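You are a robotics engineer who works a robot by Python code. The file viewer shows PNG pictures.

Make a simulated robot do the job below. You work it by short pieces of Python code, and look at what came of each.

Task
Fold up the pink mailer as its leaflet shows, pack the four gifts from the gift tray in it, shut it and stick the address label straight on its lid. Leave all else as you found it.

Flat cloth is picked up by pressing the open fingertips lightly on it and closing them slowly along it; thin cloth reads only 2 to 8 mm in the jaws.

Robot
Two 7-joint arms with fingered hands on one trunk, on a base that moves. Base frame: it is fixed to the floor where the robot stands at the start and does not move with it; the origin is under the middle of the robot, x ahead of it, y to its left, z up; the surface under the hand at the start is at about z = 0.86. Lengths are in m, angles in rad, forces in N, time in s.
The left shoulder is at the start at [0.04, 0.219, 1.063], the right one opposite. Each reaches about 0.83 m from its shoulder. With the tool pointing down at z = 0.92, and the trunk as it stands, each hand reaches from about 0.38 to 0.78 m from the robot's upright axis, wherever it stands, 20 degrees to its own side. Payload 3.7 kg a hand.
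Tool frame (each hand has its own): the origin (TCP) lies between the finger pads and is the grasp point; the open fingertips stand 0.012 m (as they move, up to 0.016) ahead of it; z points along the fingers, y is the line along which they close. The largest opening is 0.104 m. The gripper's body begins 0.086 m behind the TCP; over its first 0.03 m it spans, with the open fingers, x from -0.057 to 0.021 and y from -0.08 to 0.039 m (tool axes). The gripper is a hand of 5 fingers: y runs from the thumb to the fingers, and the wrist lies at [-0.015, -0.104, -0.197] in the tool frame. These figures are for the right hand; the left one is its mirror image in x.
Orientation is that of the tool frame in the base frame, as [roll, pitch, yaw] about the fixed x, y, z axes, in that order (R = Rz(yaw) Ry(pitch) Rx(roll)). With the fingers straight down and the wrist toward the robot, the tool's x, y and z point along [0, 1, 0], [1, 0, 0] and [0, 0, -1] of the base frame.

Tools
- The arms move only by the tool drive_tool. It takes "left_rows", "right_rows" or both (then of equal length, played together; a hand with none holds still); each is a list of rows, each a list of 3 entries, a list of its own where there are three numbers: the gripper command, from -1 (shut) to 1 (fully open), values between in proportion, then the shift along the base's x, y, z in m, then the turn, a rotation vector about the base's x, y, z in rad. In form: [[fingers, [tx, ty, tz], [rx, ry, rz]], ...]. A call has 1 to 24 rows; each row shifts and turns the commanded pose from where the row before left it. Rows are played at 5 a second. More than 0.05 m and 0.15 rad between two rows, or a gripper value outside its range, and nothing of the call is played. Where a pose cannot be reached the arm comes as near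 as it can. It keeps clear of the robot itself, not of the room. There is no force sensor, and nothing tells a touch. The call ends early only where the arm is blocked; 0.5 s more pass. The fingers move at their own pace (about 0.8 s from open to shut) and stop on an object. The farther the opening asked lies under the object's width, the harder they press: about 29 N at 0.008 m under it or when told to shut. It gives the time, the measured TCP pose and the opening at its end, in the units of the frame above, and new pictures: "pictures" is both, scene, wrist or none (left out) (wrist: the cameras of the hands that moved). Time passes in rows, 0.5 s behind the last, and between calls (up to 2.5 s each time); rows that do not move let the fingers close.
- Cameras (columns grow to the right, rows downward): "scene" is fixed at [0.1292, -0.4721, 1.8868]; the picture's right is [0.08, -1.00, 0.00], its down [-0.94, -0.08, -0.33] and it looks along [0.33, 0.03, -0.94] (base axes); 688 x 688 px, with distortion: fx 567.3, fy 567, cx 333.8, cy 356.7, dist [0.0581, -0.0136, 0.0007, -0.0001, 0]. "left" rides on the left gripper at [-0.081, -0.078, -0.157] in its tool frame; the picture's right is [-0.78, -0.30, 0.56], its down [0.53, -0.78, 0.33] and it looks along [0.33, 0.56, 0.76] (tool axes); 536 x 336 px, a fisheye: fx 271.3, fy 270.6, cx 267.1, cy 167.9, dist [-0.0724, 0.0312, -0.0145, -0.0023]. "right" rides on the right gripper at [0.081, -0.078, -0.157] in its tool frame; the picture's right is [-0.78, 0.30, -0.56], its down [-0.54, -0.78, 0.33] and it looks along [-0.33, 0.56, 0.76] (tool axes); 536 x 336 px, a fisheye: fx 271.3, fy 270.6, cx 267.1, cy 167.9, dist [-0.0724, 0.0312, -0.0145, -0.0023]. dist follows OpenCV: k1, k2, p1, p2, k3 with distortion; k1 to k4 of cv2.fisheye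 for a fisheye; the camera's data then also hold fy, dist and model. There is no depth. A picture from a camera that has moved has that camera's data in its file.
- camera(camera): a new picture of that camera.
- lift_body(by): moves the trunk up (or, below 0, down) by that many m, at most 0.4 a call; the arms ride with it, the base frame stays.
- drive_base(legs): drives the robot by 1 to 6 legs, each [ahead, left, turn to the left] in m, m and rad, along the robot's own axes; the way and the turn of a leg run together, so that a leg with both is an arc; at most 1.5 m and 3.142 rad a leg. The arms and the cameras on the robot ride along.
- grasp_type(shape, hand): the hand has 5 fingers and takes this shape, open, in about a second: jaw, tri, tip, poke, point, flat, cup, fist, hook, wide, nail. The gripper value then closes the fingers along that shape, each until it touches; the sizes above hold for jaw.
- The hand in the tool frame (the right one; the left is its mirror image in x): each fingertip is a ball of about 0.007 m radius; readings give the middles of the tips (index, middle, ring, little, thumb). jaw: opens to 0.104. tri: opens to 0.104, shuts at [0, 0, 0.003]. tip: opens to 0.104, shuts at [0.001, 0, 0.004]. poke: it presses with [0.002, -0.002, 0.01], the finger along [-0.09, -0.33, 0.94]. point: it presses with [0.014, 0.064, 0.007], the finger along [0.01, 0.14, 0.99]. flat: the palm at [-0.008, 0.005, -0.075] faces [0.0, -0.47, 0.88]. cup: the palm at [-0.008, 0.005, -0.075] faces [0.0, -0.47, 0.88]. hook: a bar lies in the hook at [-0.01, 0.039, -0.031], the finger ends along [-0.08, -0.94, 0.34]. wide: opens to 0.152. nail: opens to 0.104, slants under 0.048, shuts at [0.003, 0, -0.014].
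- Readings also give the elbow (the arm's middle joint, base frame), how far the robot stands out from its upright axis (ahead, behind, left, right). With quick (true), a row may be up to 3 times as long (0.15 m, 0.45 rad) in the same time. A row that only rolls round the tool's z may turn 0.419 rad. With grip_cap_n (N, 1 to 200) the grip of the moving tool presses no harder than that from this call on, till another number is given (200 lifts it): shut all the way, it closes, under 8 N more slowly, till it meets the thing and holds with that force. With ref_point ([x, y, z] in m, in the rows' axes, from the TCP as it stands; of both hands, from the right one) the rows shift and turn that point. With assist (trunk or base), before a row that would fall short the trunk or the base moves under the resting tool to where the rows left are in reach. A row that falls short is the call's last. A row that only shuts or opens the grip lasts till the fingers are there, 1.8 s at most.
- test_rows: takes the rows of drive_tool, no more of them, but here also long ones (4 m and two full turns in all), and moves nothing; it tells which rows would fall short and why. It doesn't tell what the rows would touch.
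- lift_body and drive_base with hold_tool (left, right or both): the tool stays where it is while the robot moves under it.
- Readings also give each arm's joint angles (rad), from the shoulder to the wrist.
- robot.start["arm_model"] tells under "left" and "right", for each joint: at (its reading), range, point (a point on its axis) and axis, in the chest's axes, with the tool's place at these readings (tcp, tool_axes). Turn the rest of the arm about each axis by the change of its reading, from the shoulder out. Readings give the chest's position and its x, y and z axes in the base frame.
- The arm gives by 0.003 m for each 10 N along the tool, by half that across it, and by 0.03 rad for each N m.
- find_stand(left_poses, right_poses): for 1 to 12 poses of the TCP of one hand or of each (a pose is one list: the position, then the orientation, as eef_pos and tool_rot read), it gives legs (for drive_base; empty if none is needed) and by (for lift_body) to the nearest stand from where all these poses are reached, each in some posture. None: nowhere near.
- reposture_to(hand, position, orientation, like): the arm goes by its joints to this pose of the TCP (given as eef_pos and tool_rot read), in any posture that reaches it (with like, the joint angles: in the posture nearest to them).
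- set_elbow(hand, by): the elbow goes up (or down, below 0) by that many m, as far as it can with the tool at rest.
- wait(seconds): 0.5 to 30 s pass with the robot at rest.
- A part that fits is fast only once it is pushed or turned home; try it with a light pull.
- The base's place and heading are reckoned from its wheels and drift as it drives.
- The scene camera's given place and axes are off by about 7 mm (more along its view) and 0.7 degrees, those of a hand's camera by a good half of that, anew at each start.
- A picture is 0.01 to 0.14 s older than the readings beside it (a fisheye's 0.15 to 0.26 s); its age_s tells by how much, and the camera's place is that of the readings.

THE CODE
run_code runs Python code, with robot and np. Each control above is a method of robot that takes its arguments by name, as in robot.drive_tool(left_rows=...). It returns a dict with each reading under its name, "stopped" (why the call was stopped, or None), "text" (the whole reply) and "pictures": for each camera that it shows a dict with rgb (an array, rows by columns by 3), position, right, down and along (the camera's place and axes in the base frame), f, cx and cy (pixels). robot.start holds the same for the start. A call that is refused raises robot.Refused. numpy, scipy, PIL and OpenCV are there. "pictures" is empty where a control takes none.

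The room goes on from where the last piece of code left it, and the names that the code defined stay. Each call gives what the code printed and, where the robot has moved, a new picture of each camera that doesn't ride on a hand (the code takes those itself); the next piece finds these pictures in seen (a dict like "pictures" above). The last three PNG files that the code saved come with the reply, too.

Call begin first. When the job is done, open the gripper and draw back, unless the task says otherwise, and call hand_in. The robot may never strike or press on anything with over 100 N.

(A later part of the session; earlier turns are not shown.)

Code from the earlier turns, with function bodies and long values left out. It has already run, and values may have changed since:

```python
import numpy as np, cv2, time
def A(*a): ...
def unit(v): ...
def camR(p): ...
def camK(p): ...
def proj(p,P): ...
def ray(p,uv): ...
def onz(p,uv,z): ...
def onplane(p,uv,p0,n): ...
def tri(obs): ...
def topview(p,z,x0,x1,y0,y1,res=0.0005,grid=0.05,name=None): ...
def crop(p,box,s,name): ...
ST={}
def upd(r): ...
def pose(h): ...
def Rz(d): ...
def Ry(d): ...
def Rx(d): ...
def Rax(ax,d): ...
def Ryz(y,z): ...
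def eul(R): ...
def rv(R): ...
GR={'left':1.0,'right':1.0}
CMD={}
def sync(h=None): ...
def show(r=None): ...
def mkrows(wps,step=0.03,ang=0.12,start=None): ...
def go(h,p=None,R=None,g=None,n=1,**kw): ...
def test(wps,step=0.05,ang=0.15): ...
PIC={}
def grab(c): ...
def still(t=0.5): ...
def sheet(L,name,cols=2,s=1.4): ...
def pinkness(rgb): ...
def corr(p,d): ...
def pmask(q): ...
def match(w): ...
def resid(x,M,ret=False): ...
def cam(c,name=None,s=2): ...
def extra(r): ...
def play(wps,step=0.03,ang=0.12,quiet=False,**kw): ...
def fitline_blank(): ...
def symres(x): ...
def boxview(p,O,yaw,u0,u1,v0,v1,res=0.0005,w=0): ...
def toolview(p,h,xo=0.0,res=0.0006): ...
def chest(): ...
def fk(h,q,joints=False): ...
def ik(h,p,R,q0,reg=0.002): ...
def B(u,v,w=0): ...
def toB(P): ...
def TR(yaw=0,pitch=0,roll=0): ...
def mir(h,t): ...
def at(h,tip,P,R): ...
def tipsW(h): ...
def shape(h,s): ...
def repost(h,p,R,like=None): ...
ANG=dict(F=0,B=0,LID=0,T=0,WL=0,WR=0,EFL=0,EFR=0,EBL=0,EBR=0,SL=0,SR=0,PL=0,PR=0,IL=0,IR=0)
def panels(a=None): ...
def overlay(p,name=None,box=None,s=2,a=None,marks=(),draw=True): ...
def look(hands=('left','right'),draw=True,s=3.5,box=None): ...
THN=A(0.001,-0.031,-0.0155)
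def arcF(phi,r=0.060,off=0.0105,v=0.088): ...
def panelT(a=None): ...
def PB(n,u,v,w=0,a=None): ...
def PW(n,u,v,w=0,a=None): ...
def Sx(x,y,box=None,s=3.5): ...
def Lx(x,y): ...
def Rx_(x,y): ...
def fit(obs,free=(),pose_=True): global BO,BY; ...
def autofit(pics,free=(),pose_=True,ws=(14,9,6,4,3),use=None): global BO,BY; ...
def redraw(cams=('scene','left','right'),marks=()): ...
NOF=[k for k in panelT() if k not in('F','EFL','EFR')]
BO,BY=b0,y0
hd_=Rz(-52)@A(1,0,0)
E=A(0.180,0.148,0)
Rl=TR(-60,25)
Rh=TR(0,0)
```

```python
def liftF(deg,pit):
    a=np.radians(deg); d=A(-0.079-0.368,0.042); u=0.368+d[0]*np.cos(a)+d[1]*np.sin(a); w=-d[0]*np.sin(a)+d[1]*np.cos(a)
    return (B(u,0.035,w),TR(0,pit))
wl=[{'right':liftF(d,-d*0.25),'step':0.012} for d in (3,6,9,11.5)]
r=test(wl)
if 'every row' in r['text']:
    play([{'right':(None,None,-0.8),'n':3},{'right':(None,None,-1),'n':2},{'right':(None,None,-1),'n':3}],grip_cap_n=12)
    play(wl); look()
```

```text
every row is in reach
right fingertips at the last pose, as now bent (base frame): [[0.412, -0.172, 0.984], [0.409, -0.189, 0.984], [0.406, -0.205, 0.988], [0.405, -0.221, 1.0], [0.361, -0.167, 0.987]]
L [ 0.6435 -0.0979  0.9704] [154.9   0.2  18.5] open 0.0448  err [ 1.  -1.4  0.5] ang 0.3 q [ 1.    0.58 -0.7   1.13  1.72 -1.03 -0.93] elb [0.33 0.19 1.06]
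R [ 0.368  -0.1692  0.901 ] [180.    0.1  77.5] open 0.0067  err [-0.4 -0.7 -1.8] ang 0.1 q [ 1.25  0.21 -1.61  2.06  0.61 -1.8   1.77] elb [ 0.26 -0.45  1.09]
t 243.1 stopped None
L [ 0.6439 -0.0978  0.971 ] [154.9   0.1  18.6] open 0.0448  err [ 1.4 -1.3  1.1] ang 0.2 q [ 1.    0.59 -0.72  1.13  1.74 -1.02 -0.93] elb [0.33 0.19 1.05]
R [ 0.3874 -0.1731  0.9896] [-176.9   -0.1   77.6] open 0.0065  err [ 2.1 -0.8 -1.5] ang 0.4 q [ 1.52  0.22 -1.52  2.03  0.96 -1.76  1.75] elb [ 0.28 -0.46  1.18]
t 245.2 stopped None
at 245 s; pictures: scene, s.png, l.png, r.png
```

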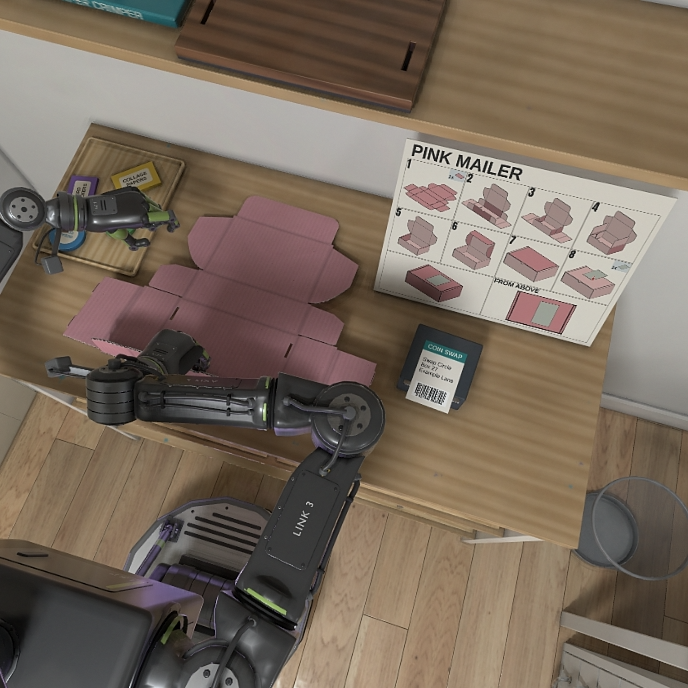

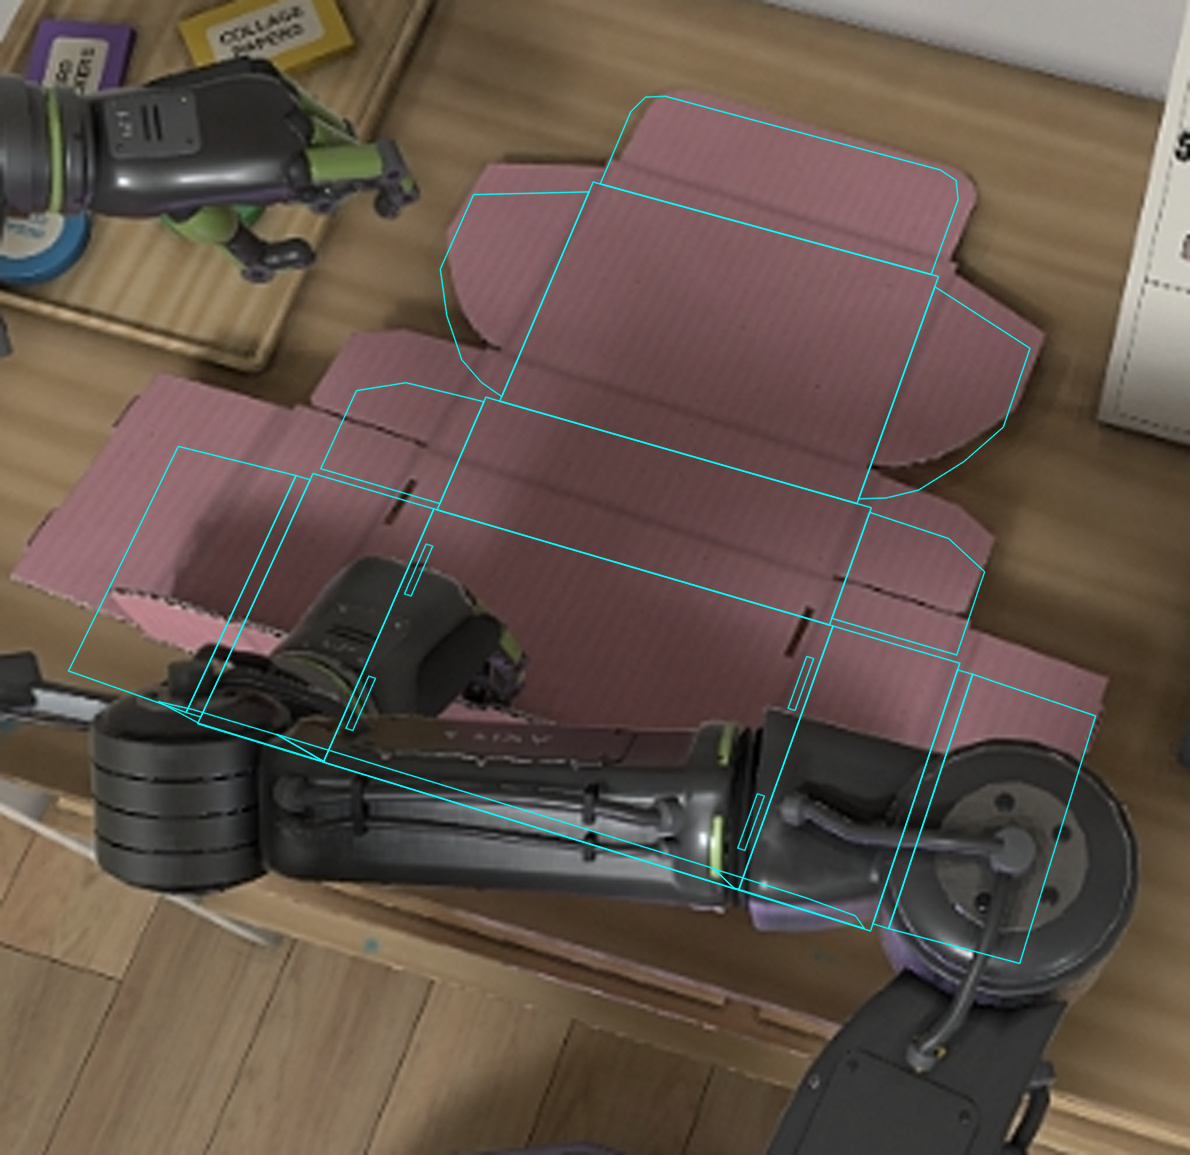

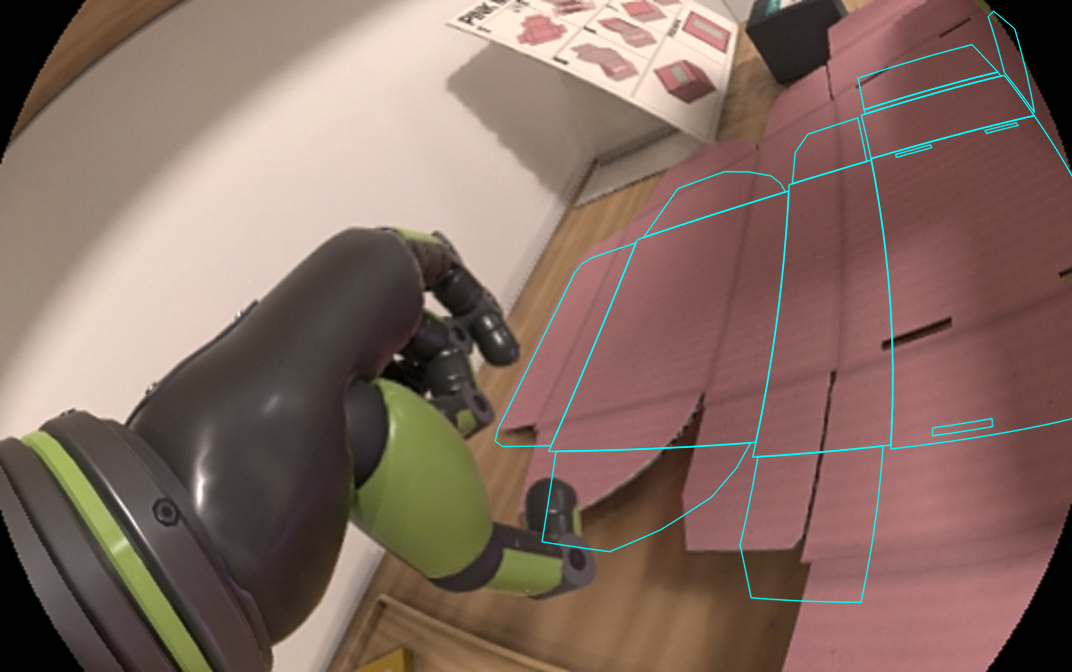

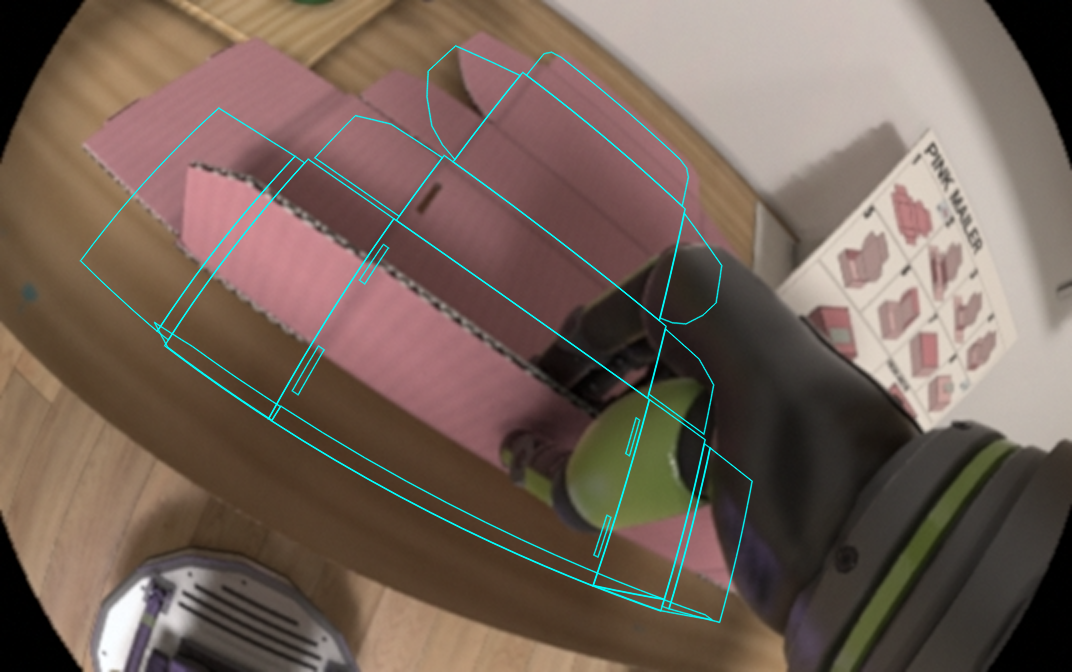

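```python
for n,o in {'notch':[Sx(500,349),Lx(703,395),Rx_(483,117)],'earcorner':[Sx(355,333),Lx(687,550),Rx_(398,70)],'wingfar':[Sx(490,164),Rx_(483,33)],'wing219':[Sx(447,236),Rx_(461,52)],'slot':[Sx(412,481),Lx(884,346),Rx_(438,186)]}.items():
    X,e=tri(o); print(n,toB(X),np.round(e,1))
```

```text
notch [0.1638 0.106  0.0397] [1.8 2.6 3.4]
earcorner [0.1475 0.1805 0.0437] [0.3 2.9 1.5]
wingfar [0.2811 0.1592 0.0225] [0.1 0.1]
wing219 [0.224  0.1592 0.0332] [0.6 0.6]
slot [0.0693 0.1089 0.0607] [0.2 1.  0.9]
at 245 s; pictures: none, as the robot has not moved
```

```python
Rl=TR(-58,30); hd_=Rz(-58)@A(1,0,0); E=A(0.197,0.145,0)
play([{'left':(at('left',THN,B(*(E-hd_*0.018+A(0,0,0.08))),Rl),Rl)},{'left':(at('left',THN,B(*(E-hd_*0.018+A(0,0,0.018))),Rl),Rl),'step':0.012}],quiet=True)
overlay(cam('left'),'a.png',draw=False)
play([{'left':(at('left',THN,B(*(E+hd_*0.011+A(0,0,0.018))),Rl),Rl),'step':0.005}])
print(toB(tipsW('left')))
look(('left',),draw=False)
```

```text
L [ 0.6789 -0.1649  0.8783] [149.9   0.1  19.4] open 0.0448  err [ 1.  -0.8 -2.6] ang 0.1 q [ 1.    0.27 -0.63  0.62  1.79 -0.94 -1.36] elb [0.34 0.1  1.04]
R [ 0.3872 -0.1733  0.9891] [-176.9   -0.1   77.6] open 0.0038  err [ 1.9 -1.  -2. ] ang 0.4 q [ 1.52  0.22 -1.52  2.03  0.96 -1.76  1.75] elb [ 0.28 -0.46  1.18]
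t 249.1 stopped None
[[0.2314 0.0902 0.0444]
 [0.2168 0.1342 0.0563]
 [0.226  0.1479 0.0619]
 [0.2332 0.1583 0.0667]
 [0.2043 0.1338 0.0153]]
at 249 s; pictures: scene, a.png, s.png, l.png
```

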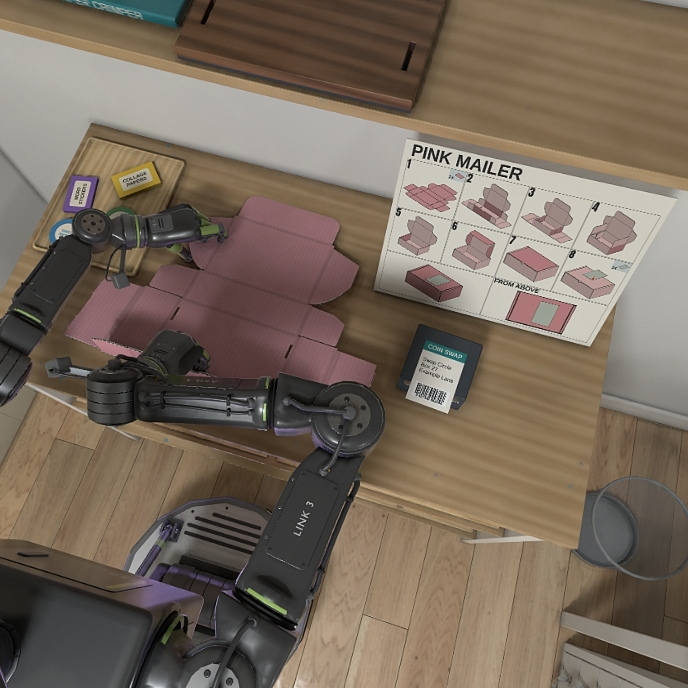

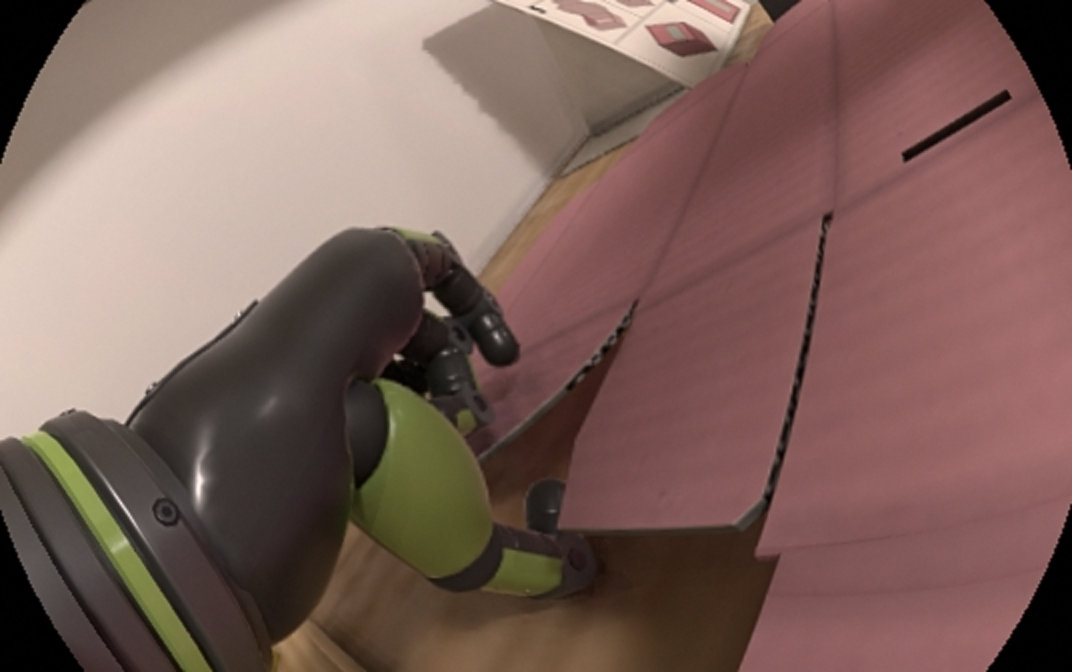

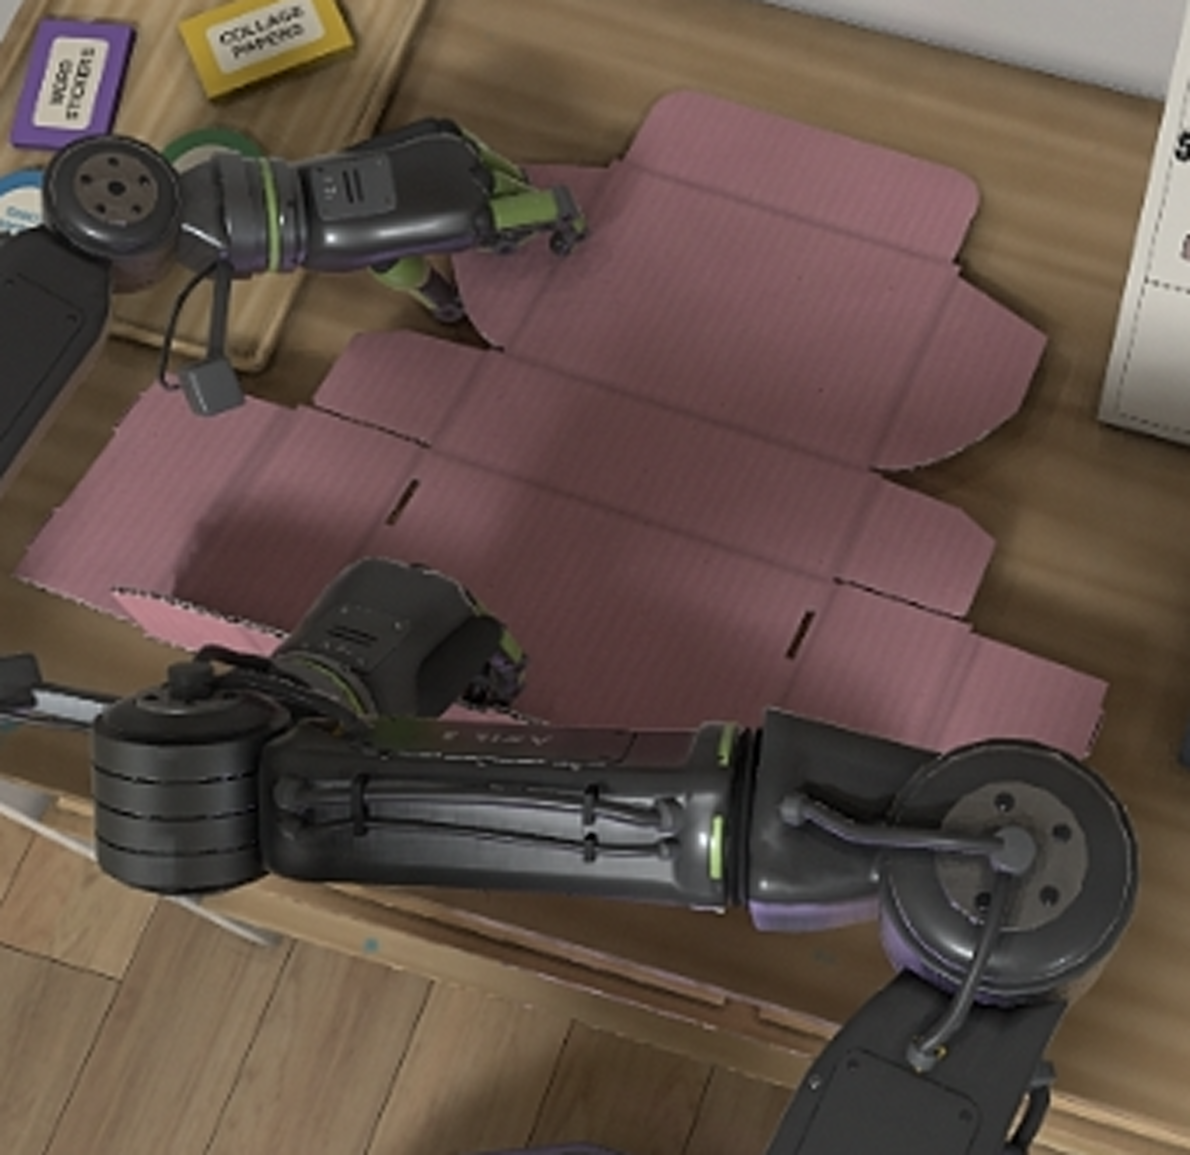

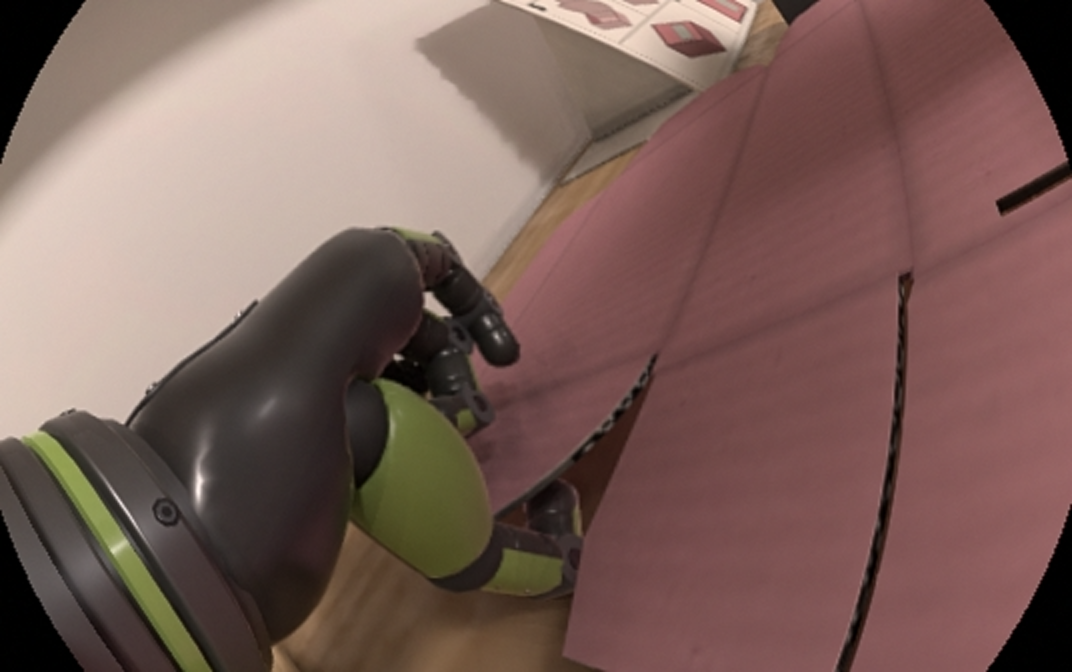

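```python
pl=CMD['left'][0].copy()
wl=[{'right':liftF(d,-d*0.25),'left':(pl+Rz(BY)@A(-0.006,0.002,0.003)*(11.5-d)/11.5,None),'step':0.01} for d in (9,6,3,0.3)]
play(wl); print(toB(tipsW('left'))[4]); look(('left',),draw=True)
```

```text
L [ 0.6727 -0.1627  0.8823] [149.9   0.1  19.4] open 0.0462  err [ 0.1 -1.7 -1.5] ang 0.2 q [ 0.98  0.31 -0.67  0.7   1.81 -0.92 -1.32] elb [0.35 0.11 1.03]
R [ 0.371  -0.1684  0.9032] [-180.     0.1   77.6] open 0.0034  err [ 2.4  0.2 -2. ] ang 0.2 q [ 1.39  0.2  -1.72  2.05  0.71 -1.7   1.88] elb [ 0.28 -0.45  1.13]
t 251.8 stopped None
[0.1972 0.1365 0.0178]
at 252 s; pictures: scene, s.png, l.png
```

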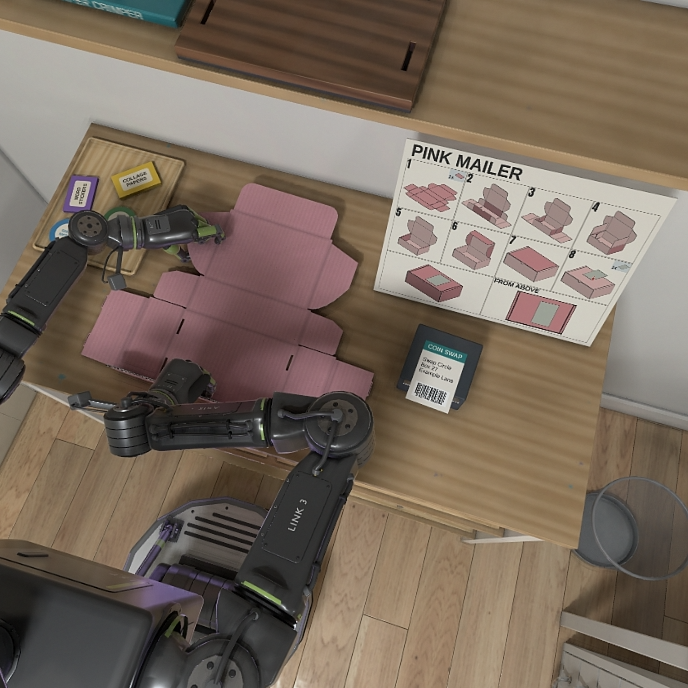

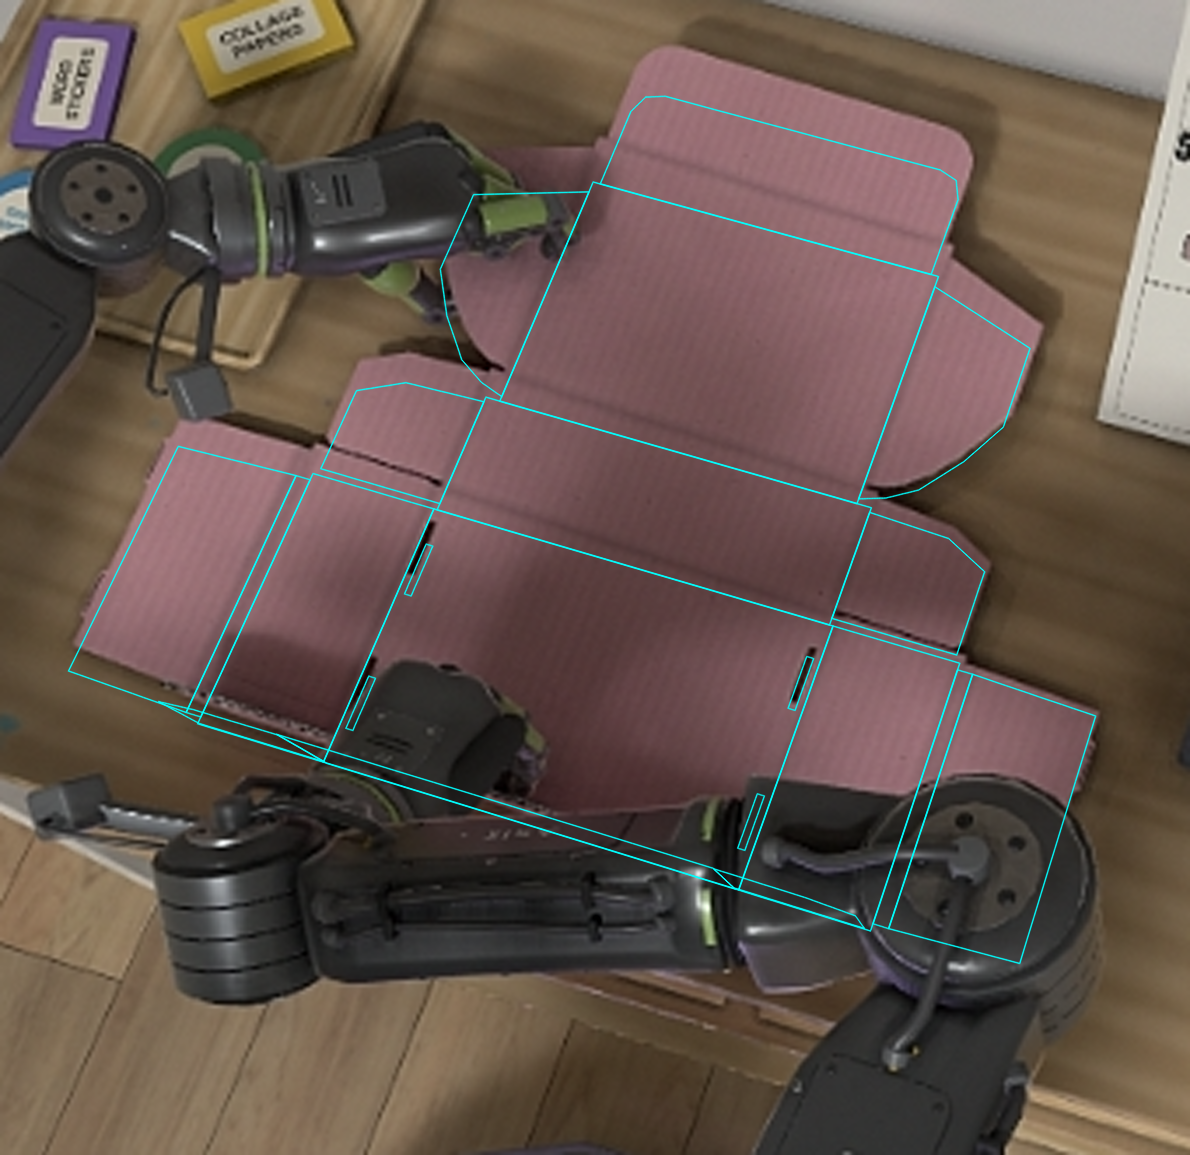

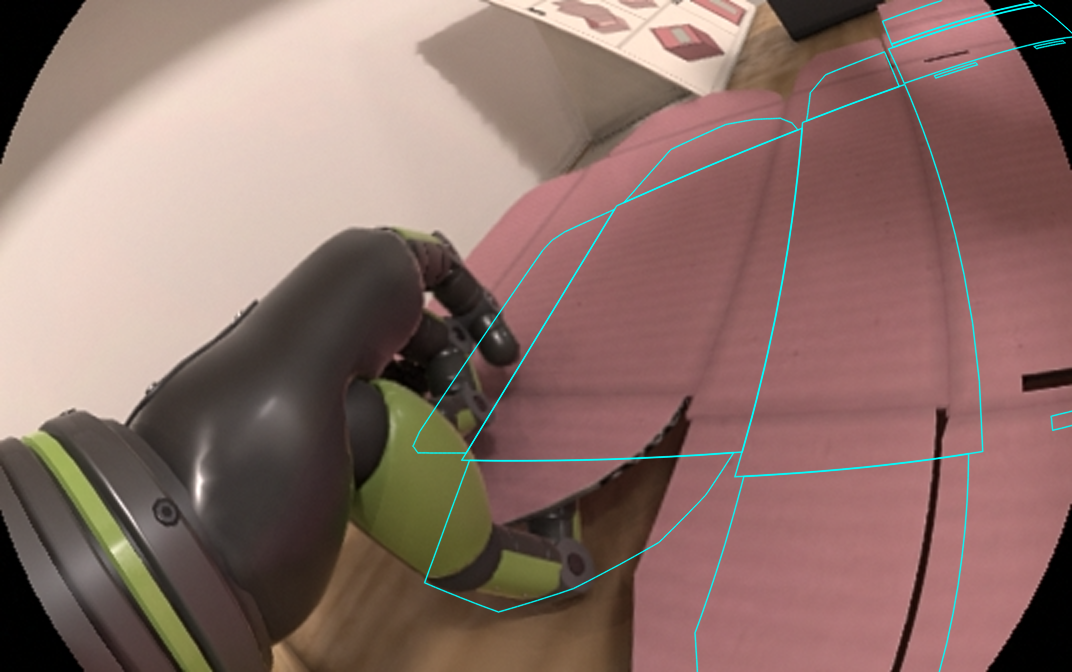

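```python
play([{'right':(None,None,-0.3),'n':4},{'right':(B(-0.075,0.035,0.10),TR(0,0)),'step':0.015},{'right':(B(0.0,0.025,0.10),TR(12,0),0.7)},{'right':(B(0.005,0.025,0.04),TR(12,0),0.7),'step':0.015}],grip_cap_n=200,quiet=True)
overlay(cam('left'),'a.png',draw=False)
vax=Rz(BY)@A(0,-1,0)
th=tipsW('left')[4]; thc=CMD['left'][0]+CMD['left'][1]@mir('left',THN)
Rl2=Rax(vax,8)@Rl
play([{'right':(B(0.005,0.025,0.005),None),'left':(at('left',THN,thc,Rl2),Rl2),'step':0.005}])
print(toB(tipsW('right')),toB(tipsW('left'))[4]); ANG['B']=13
autofit([cam('scene')],free=['B'],use=NOF)
look()
```

```text
L [ 0.6721 -0.1612  0.8854] [145.8  -6.5  19.5] open 0.0442  err [-0.  -0.3 -1.1] ang 0.3 q [ 0.9   0.33 -0.62  0.8   1.83 -0.86 -1.44] elb [0.33 0.12 1.02]
R [ 0.4525 -0.197   0.8737] [179.    0.3  89.2] open 0.0886  err [ 4.3 -0.4  7.9] ang 1.0 q [ 1.35  0.31 -1.72  1.82  0.63 -1.32  1.5 ] elb [ 0.26 -0.49  1.12]
t 258.5 stopped None
[[ 0.0582  0.0414  0.0096]
 [ 0.0616  0.0256  0.0106]
 [ 0.0656  0.0087  0.0136]
 [ 0.0688 -0.0059  0.031 ]
 [-0.0433  0.0147  0.0099]] [0.1972 0.1364 0.0177]
BO [ 0.4445 -0.2215  0.8608] BY -14.35 {'B': 11.0} n 246 med 0.38
at 258 s; pictures: scene, s.png, l.png, r.png
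```

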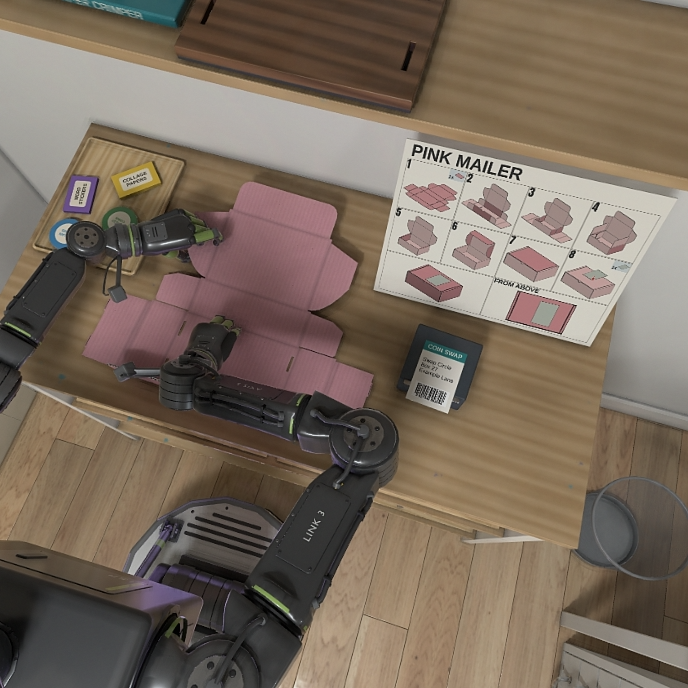

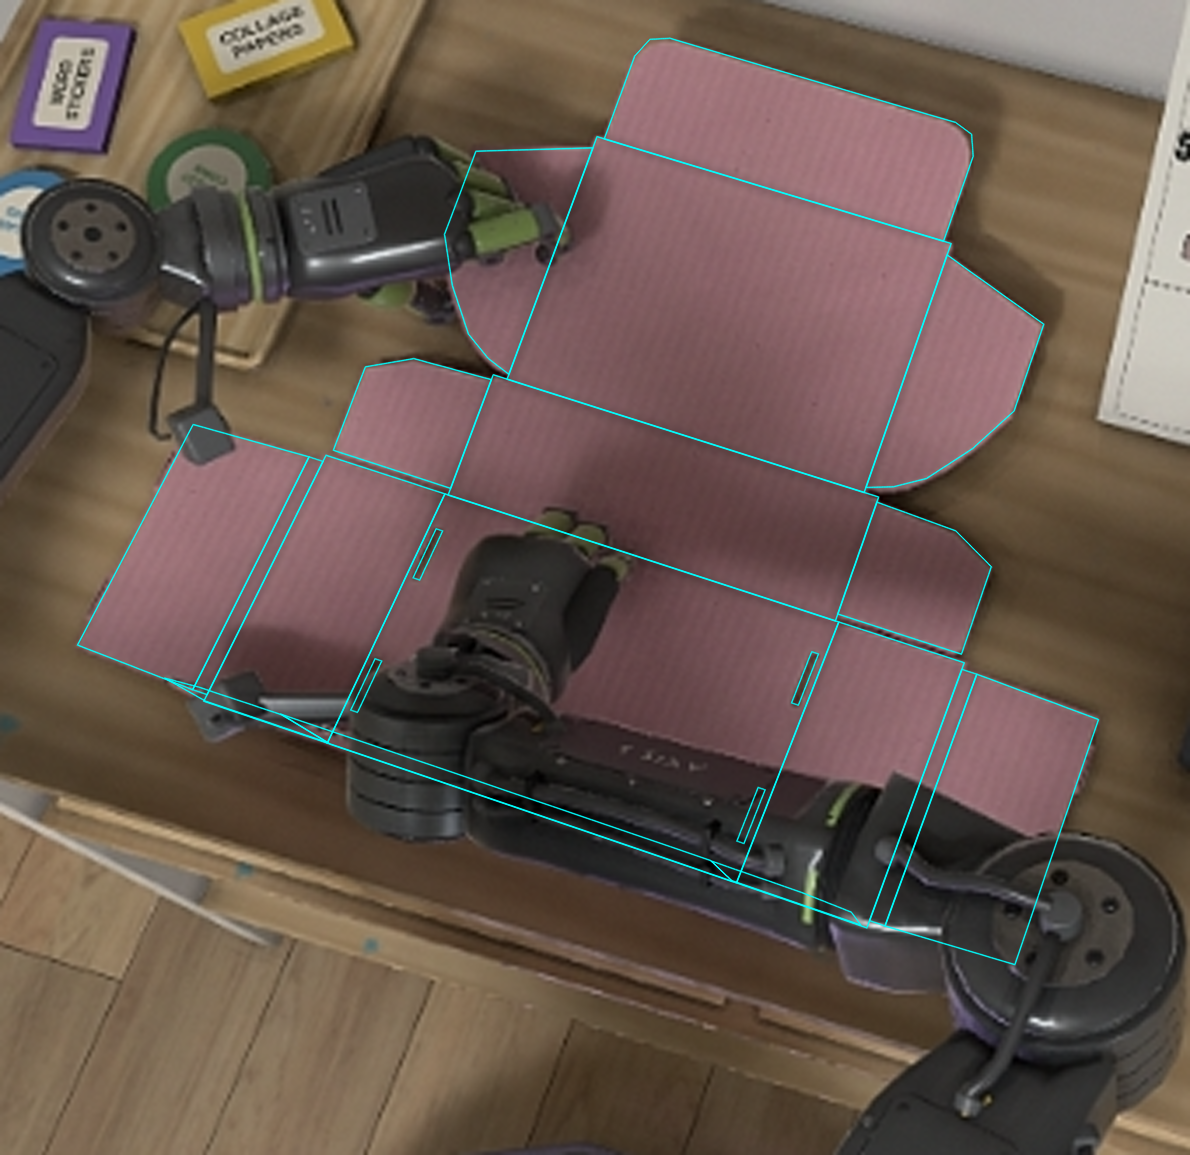

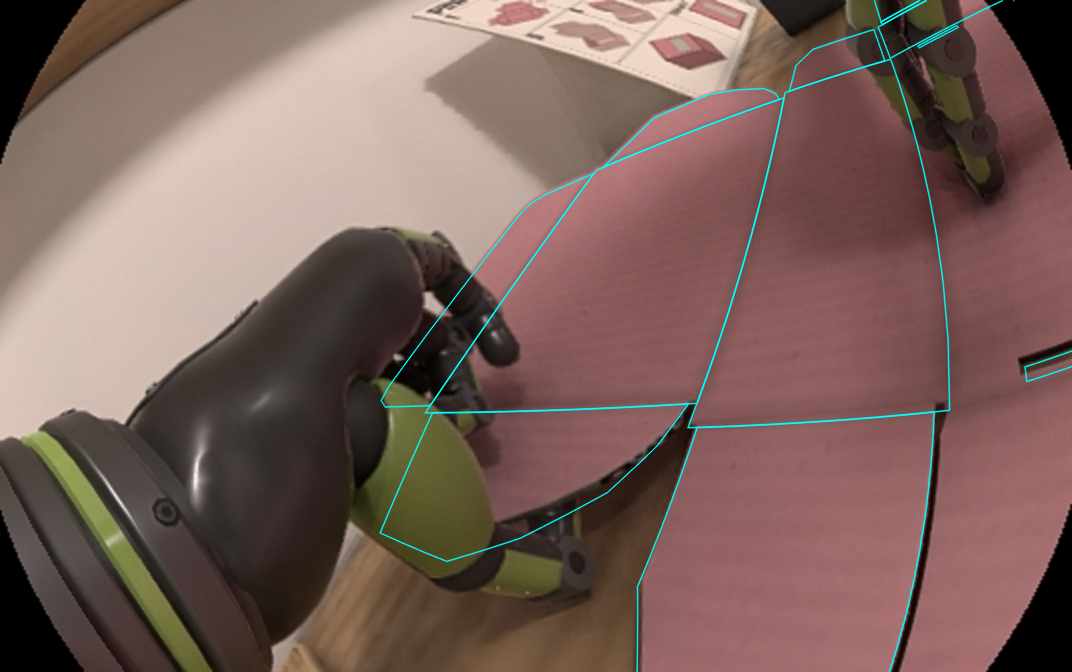

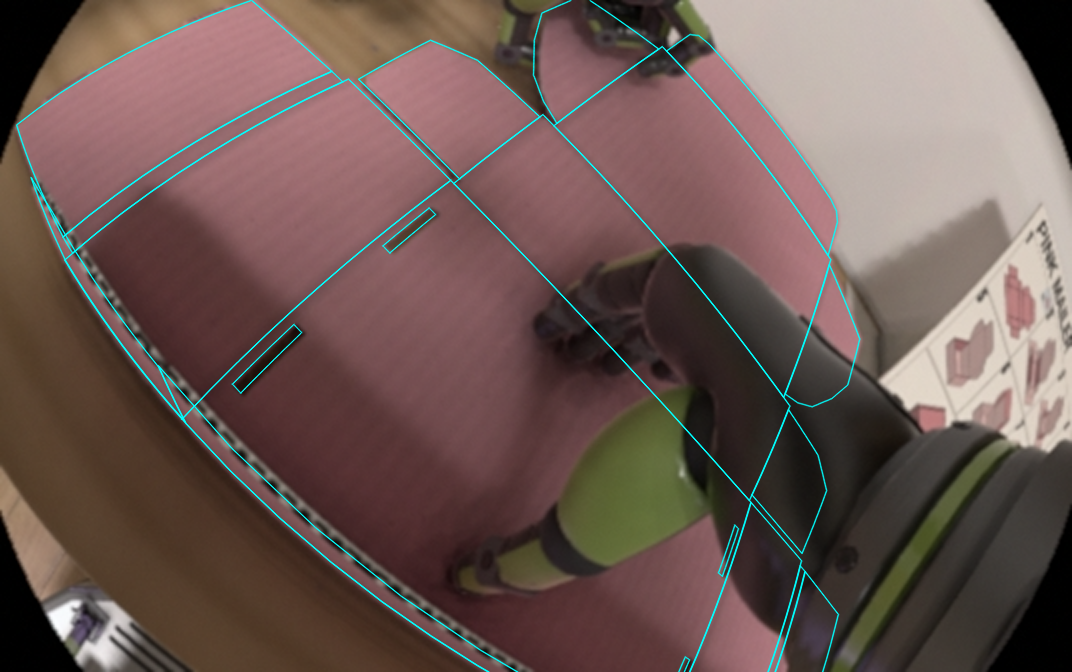

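```python
src=r'''
from matplotlib.path import Path as MPath
''' if False else ''
src+=r'''
CURL=[[(-0.010,0.031,-0.030),(-0.009,0.004,-0.031),(-0.009,-0.004,-0.047)],[(-0.028,0.024,-0.036),(-0.026,0.0,-0.040),(-0.025,-0.007,-0.055)],[(-0.042,0.016,-0.046),(-0.039,-0.003,-0.049),(-0.037,-0.008,-0.062)]]
def _lerp(a,b,t): return np.array(a)*(1-t)+np.array(b)*t
def handpts(sh,g):
    J1=dict(t=[(0.002,-.040,-.049),(0.001,-.052,-.017),(0,-.06,.002)],i=[(.009,.049,-.034),(.007,.058,-.010),(.006,.058,.003)],m=[(-.010,.062,-.042),(-.011,.065,-.014),(-.011,.059,.004)],r=[(-.029,.055,-.040),(-.028,.061,-.015),(-.028,.06,0)],l=[(-.045,.042,-.052),(-.044,.053,-.033),(-.043,.057,-.019)])
    J0=dict(t=[(0.002,-.041,-.049),(0.001,-.041,-.017),(0,-.0345,.003)],i=[(.009,.047,-.034),(.007,.044,-.008),(.006,.033,.004)],m=[(-.010,.051,-.036),(-.011,.046,-.010),(-.011,.033,.004)],r=[(-.029,.046,-.037),(-.028,.043,-.013),(-.027,.034,0)],l=[(-.045,.034,-.048),(-.044,.037,-.028),(-.042,.0356,-.012)])
    Jm=dict(t=[(0.002,-.022,-.047),(0.001,-.010,-.017),(0,-.006,.002)],i=[(.009,.024,-.033),(.007,.015,-.008),(.006,.006,.004)],m=[(-.010,.035,-.031),(-.011,.020,-.008),(-.011,.006,.004)],r=[(-.029,.028,-.035),(-.028,.017,-.011),(-.027,.006,0.001)],l=[(-.045,.017,-.046),(-.044,.012,-.026),(-.043,.007,-.012)])
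    if sh in('jaw','tip','tri'):
        F={k:(_lerp(J0[k],J1[k],g) if g>=0 else _lerp(J0[k],Jm[k],-g)) for k in J1}
        if sh=='tip': F.update(m=CURL[0],r=CURL[1],l=CURL[2]); F['i']=F['i']-A(0.005,0,0)*A(0.4,0.8,1)[:,None]
        if sh=='tri': F.update(r=CURL[1],l=CURL[2])
    elif sh=='nail':
        o=0.0074+0.026*(g+1)
        F=dict(t=[(0.002,-.043,-.051),(0.001,-o-.02,-.020),(0.001,-o,-.015)],i=[(.006,o+.03,-.040),(.003,o+.019,-.0186),(.001,o,-.014)],m=CURL[0],r=CURL[1],l=CURL[2])
    elif sh=='poke':
        F=dict(t=[(0.004,-.045,-.049),(0.005,-.020,-.025),(0.0065,-.005,-.041)],i=[(.007,.016,-.034),(.005,.006,-.011),(.003,-.002,.002)],m=CURL[0],r=CURL[1],l=CURL[2])
    elif sh=='point':
        F=dict(t=[(0.012,-.015,-.048),(0.016,.014,-.025),(0.0174,.031,-.0275)],i=[(.013,.057,-.038),(.014,.064,-.013),(.014,.0634,0)],m=CURL[0],r=CURL[1],l=CURL[2])
    elif sh=='flat':
        tp=dict(i=(.0105,.0938,-.020),m=(-.0097,.1064,-.019),r=(-.033,.098,-.024),l=(-.0546,.076,-.0366)); F=dict(t=[(0.03,.018,-.075),(0.037,.042,-.056),(.0404,.057,-.047)])
    M=dict(i=(.011,.031,-.079),m=(-.010,.034,-.081),r=(-.029,.028,-.083),l=(-.046,.018,-.088))
    if sh=='flat':
        for k in tp: F[k]=[_lerp(M[k],tp[k],t) for t in(0.55,0.83,1)]
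    S=[];N=[]
    def cap(n,a,b,r0,r1,k):
        for t in np.linspace(0,1,k): S.append(np.r_[_lerp(a,b,t),r0*(1-t)+r1*t]); N.append(n)
    for k in 'imrl':
        cap(k+'1',M[k],F[k][0],.011,.0095,5); cap(k+'2',F[k][0],F[k][1],.009,.0085,4); cap(k+'3',F[k][1],F[k][2],.008,.0075,3)
    tb=(0.003,-.025,-.097); cap('t0',_lerp(tb,F['t'][0],0.2),_lerp(tb,F['t'][0],0.6),.016,.016,3); cap('t1',_lerp(tb,F['t'][0],0.85),F['t'][0],.013,.011,2)
    cap('t2',F['t'][0],F['t'][1],.0095,.009,5); cap('t3',F['t'][1],F['t'][2],.0085,.0075,3)
    for x in(0.004,-0.017,-0.038): cap('palm',(x*0.6-0.006,-.042,-.118),(x,.022,-.085),.02,.018,6)
    cap('flange',(-.015,-.058,-.134),(-.015,-.08,-.164),.034,.036,3); cap('wrist',(-.015,-.104,-.197),(-.015,-.104,-.197),.055,.055,1)
    cap('stalk',(0.02,-.085,-.168),(0.075,-.088,-.172),.009,.009,5); cap('cam',(0.086,-.085,-.167),(0.086,-.085,-.167),.022,.022,1)
    return np.array(S),np.array(N)
def spheres(h,p,R,sh,g):
    S,N=handpts(sh,g); return toB(p+mir(h,S[:,:3])@R.T),S[:,3],N
def polydist(C,P):
    n=unit(np.cross(P[1]-P[0],P[-1]-P[0])); d=(C-P[0])@n; Q=C-d[:,None]*n; ins=np.ones(len(C),bool); best=np.full(len(C),9.); cen=P.mean(0)
    for i in range(len(P)):
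        a,b=P[i],P[(i+1)%len(P)]; e=b-a; m=np.cross(n,e); m*=np.sign(m@(cen-a)); ins&=((Q-a)@m>=0)
        t=np.clip((C-a)@e/(e@e),0,1); best=np.minimum(best,np.linalg.norm(C-a-t[:,None]*e,axis=1))
    return np.where(ins,np.abs(d),best)
def clear(h,p,R,sh,g,a=None,skip=(),other=None,thr=0.008,pr=True,extraS=None):
    C,r,N=spheres(h,p,R,sh,g); out=[]
    keep=~np.isin(N,skip); C,r,N=C[keep],r[keep],N[keep]
    def add(n,d):
        for nm in np.unique(N[d<thr]): out.append((round(float(d[N==nm].min())*1000,1),str(nm),n))
    for n,P in panels(a).items():
        if not n.startswith('slot'): add(n,polydist(C,P)-r-0.0015)
    add('table',np.where(C[:,0]>-0.14-r,C[:,2]+0.002-r,9))
    if other:
        C2,r2,N2=spheres(*other); add('otherhand',(np.linalg.norm(C[:,None]-C2[None],axis=2)-r[:,None]-r2[None]).min(1))
    out.sort()
    if pr: print('  ',out[:7])
    return out
SH={'left':'nail','right':'jaw'}
def shape(h,s):
    r=upd(robot.grasp_type(shape=s,hand=h)); GR[h]=1.0; SH[h]=s
    if r['stopped']: print('shape stopped',r['stopped'])
def now(h): return (h,)+pose(h)+(SH[h],GR[h])
'''
open('/workdir/lib6.py','w').write(src); exec(src)
vax=Rz(BY)@A(0,-1,0); HB=B(0.077,0,0)
th0=CMD['left'][0]+CMD['left'][1]@mir('left',THN); Rl0=CMD['left'][1].copy(); print(toB(th0))
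def hookB(d,k=0.55,yawk=0.5):
    P=HB+Rax(vax,d)@(th0-HB); R=Rax(vax,d*k)@Rax(Rax(vax,8)@A(0,0,1),-min(d*yawk,25))@Rl0
    return at('left',THN,P,R),R
for d in (0,15,30,45,55,65):
    p,R=hookB(d); print(d,toB(p)); clear('left',p,R,'nail',-0.12,dict(B=11+d,WL=10),other=now('right'))
clear(*now('right'),a=dict(B=80),skip=('i3','m3','t3','r3'))
test([{'left':hookB(d)} for d in range(5,66,5)]);
```

```text
[0.1859 0.1434 0.0209]
0 [0.2055 0.1151 0.0256]
   [(-2.6, 't3', 'WL'), (3.8, 't2', 'WL'), (6.8, 't2', 'table'), (7.3, 't3', 'table')]
15 [0.1918 0.1128 0.0548]
   [(-2.5, 't3', 'WL'), (3.0, 't2', 'WL')]
30 [0.171  0.1109 0.0794]
   [(-2.5, 't3', 'WL'), (2.2, 't2', 'WL')]
45 [0.1447 0.1096 0.0976]
   [(-2.5, 't3', 'WL'), (0.6, 't2', 'WL'), (6.7, 'l2', 'WL'), (7.0, 'r2', 'WL'), (7.2, 'l3', 'WL'), (7.5, 'r3', 'WL'), (7.9, 't1', 'WL')]
55 [0.126  0.1093 0.1066]
   [(-2.5, 't3', 'WL'), (-0.1, 't2', 'WL'), (2.7, 'l2', 'WL'), (3.2, 'l3', 'WL'), (4.1, 'r2', 'WL'), (4.6, 'r3', 'WL'), (6.2, 't1', 'WL')]
65 [0.1072 0.1093 0.1133]
   [(-2.5, 't3', 'WL'), (-1.7, 'l2', 'WL'), (-1.2, 'l3', 'WL'), (-0.5, 't2', 'WL'), (0.8, 'r2', 'WL'), (1.3, 'r3', 'WL'), (3.1, 'l1', 'WL')]
   []
every row is in reach
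left fingertips at the last pose, as now bent (base frame): [[0.555, -0.156, 0.994], [0.56, -0.109, 1.005], [0.569, -0.102, 1.019], [0.574, -0.098, 1.03], [0.582, -0.109, 0.967]]
at 258 s; pictures: scene
```

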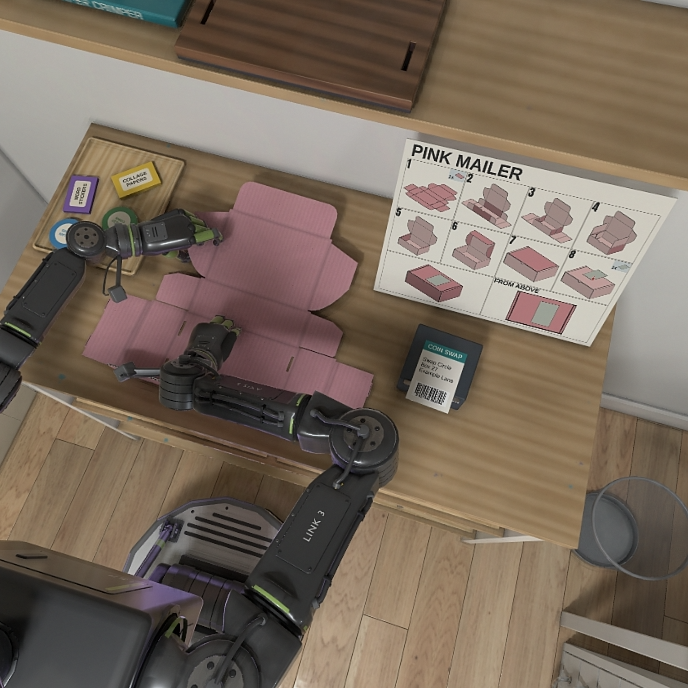

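```python
def hookB(d,k=0.72,yawk=0.4):
    P=HB+Rax(vax,d)@(th0-HB+Rz(BY)@A(0.001,-0.002,0)*min(d/15,1)); R=Rax(vax,d*k)@Rax(Rax(vax,8)@A(0,0,1),-min(d*yawk,20))@Rl0
    return at('left',THN,P,R),R
for d in (30,45,55,65):
    p,R=hookB(d); clear('left',p,R,'nail',-0.12,dict(B=11+d,WL=10),other=now('right'))
play([{'left':hookB(d)} for d in np.arange(2.5,30.1,2.5)])
ANG['B']=38; ANG['WL']=12
autofit([cam('scene')],free=['B','LID'],use=[k for k in NOF if k!='WL'])
look()
```

```text
[(-2.7, 't3', 'WL'), (0.8, 't2', 'WL')]
   [(-2.7, 't3', 'WL'), (-0.2, 't2', 'WL')]
   [(-2.7, 't3', 'WL'), (-0.8, 't2', 'WL'), (7.9, 't1', 'WL')]
   [(-2.7, 't3', 'WL'), (-1.1, 't2', 'WL'), (7.4, 't1', 'WL')]
L [ 0.6392 -0.1589  0.9417] [138.  -27.3  10.4] open 0.0456  err [ 0.2 -0.8 -0.7] ang 0.4 q [ 0.78  0.41 -0.5   1.1   1.88 -0.93 -1.75] elb [0.3  0.15 1.  ]
R [ 0.4524 -0.1965  0.8738] [179.3   0.1  89.3] open 0.0892  err [4.2 0.1 8. ] ang 0.7 q [ 1.35  0.31 -1.72  1.82  0.64 -1.32  1.49] elb [ 0.26 -0.49  1.12]
t 261.4 stopped None
BO [ 0.4439 -0.2214  0.8608] BY -14.44 {'B': 31.5, 'LID': 7.9} n 229 med 0.42
at 261 s; pictures: scene, s.png, l.png, r.png
```

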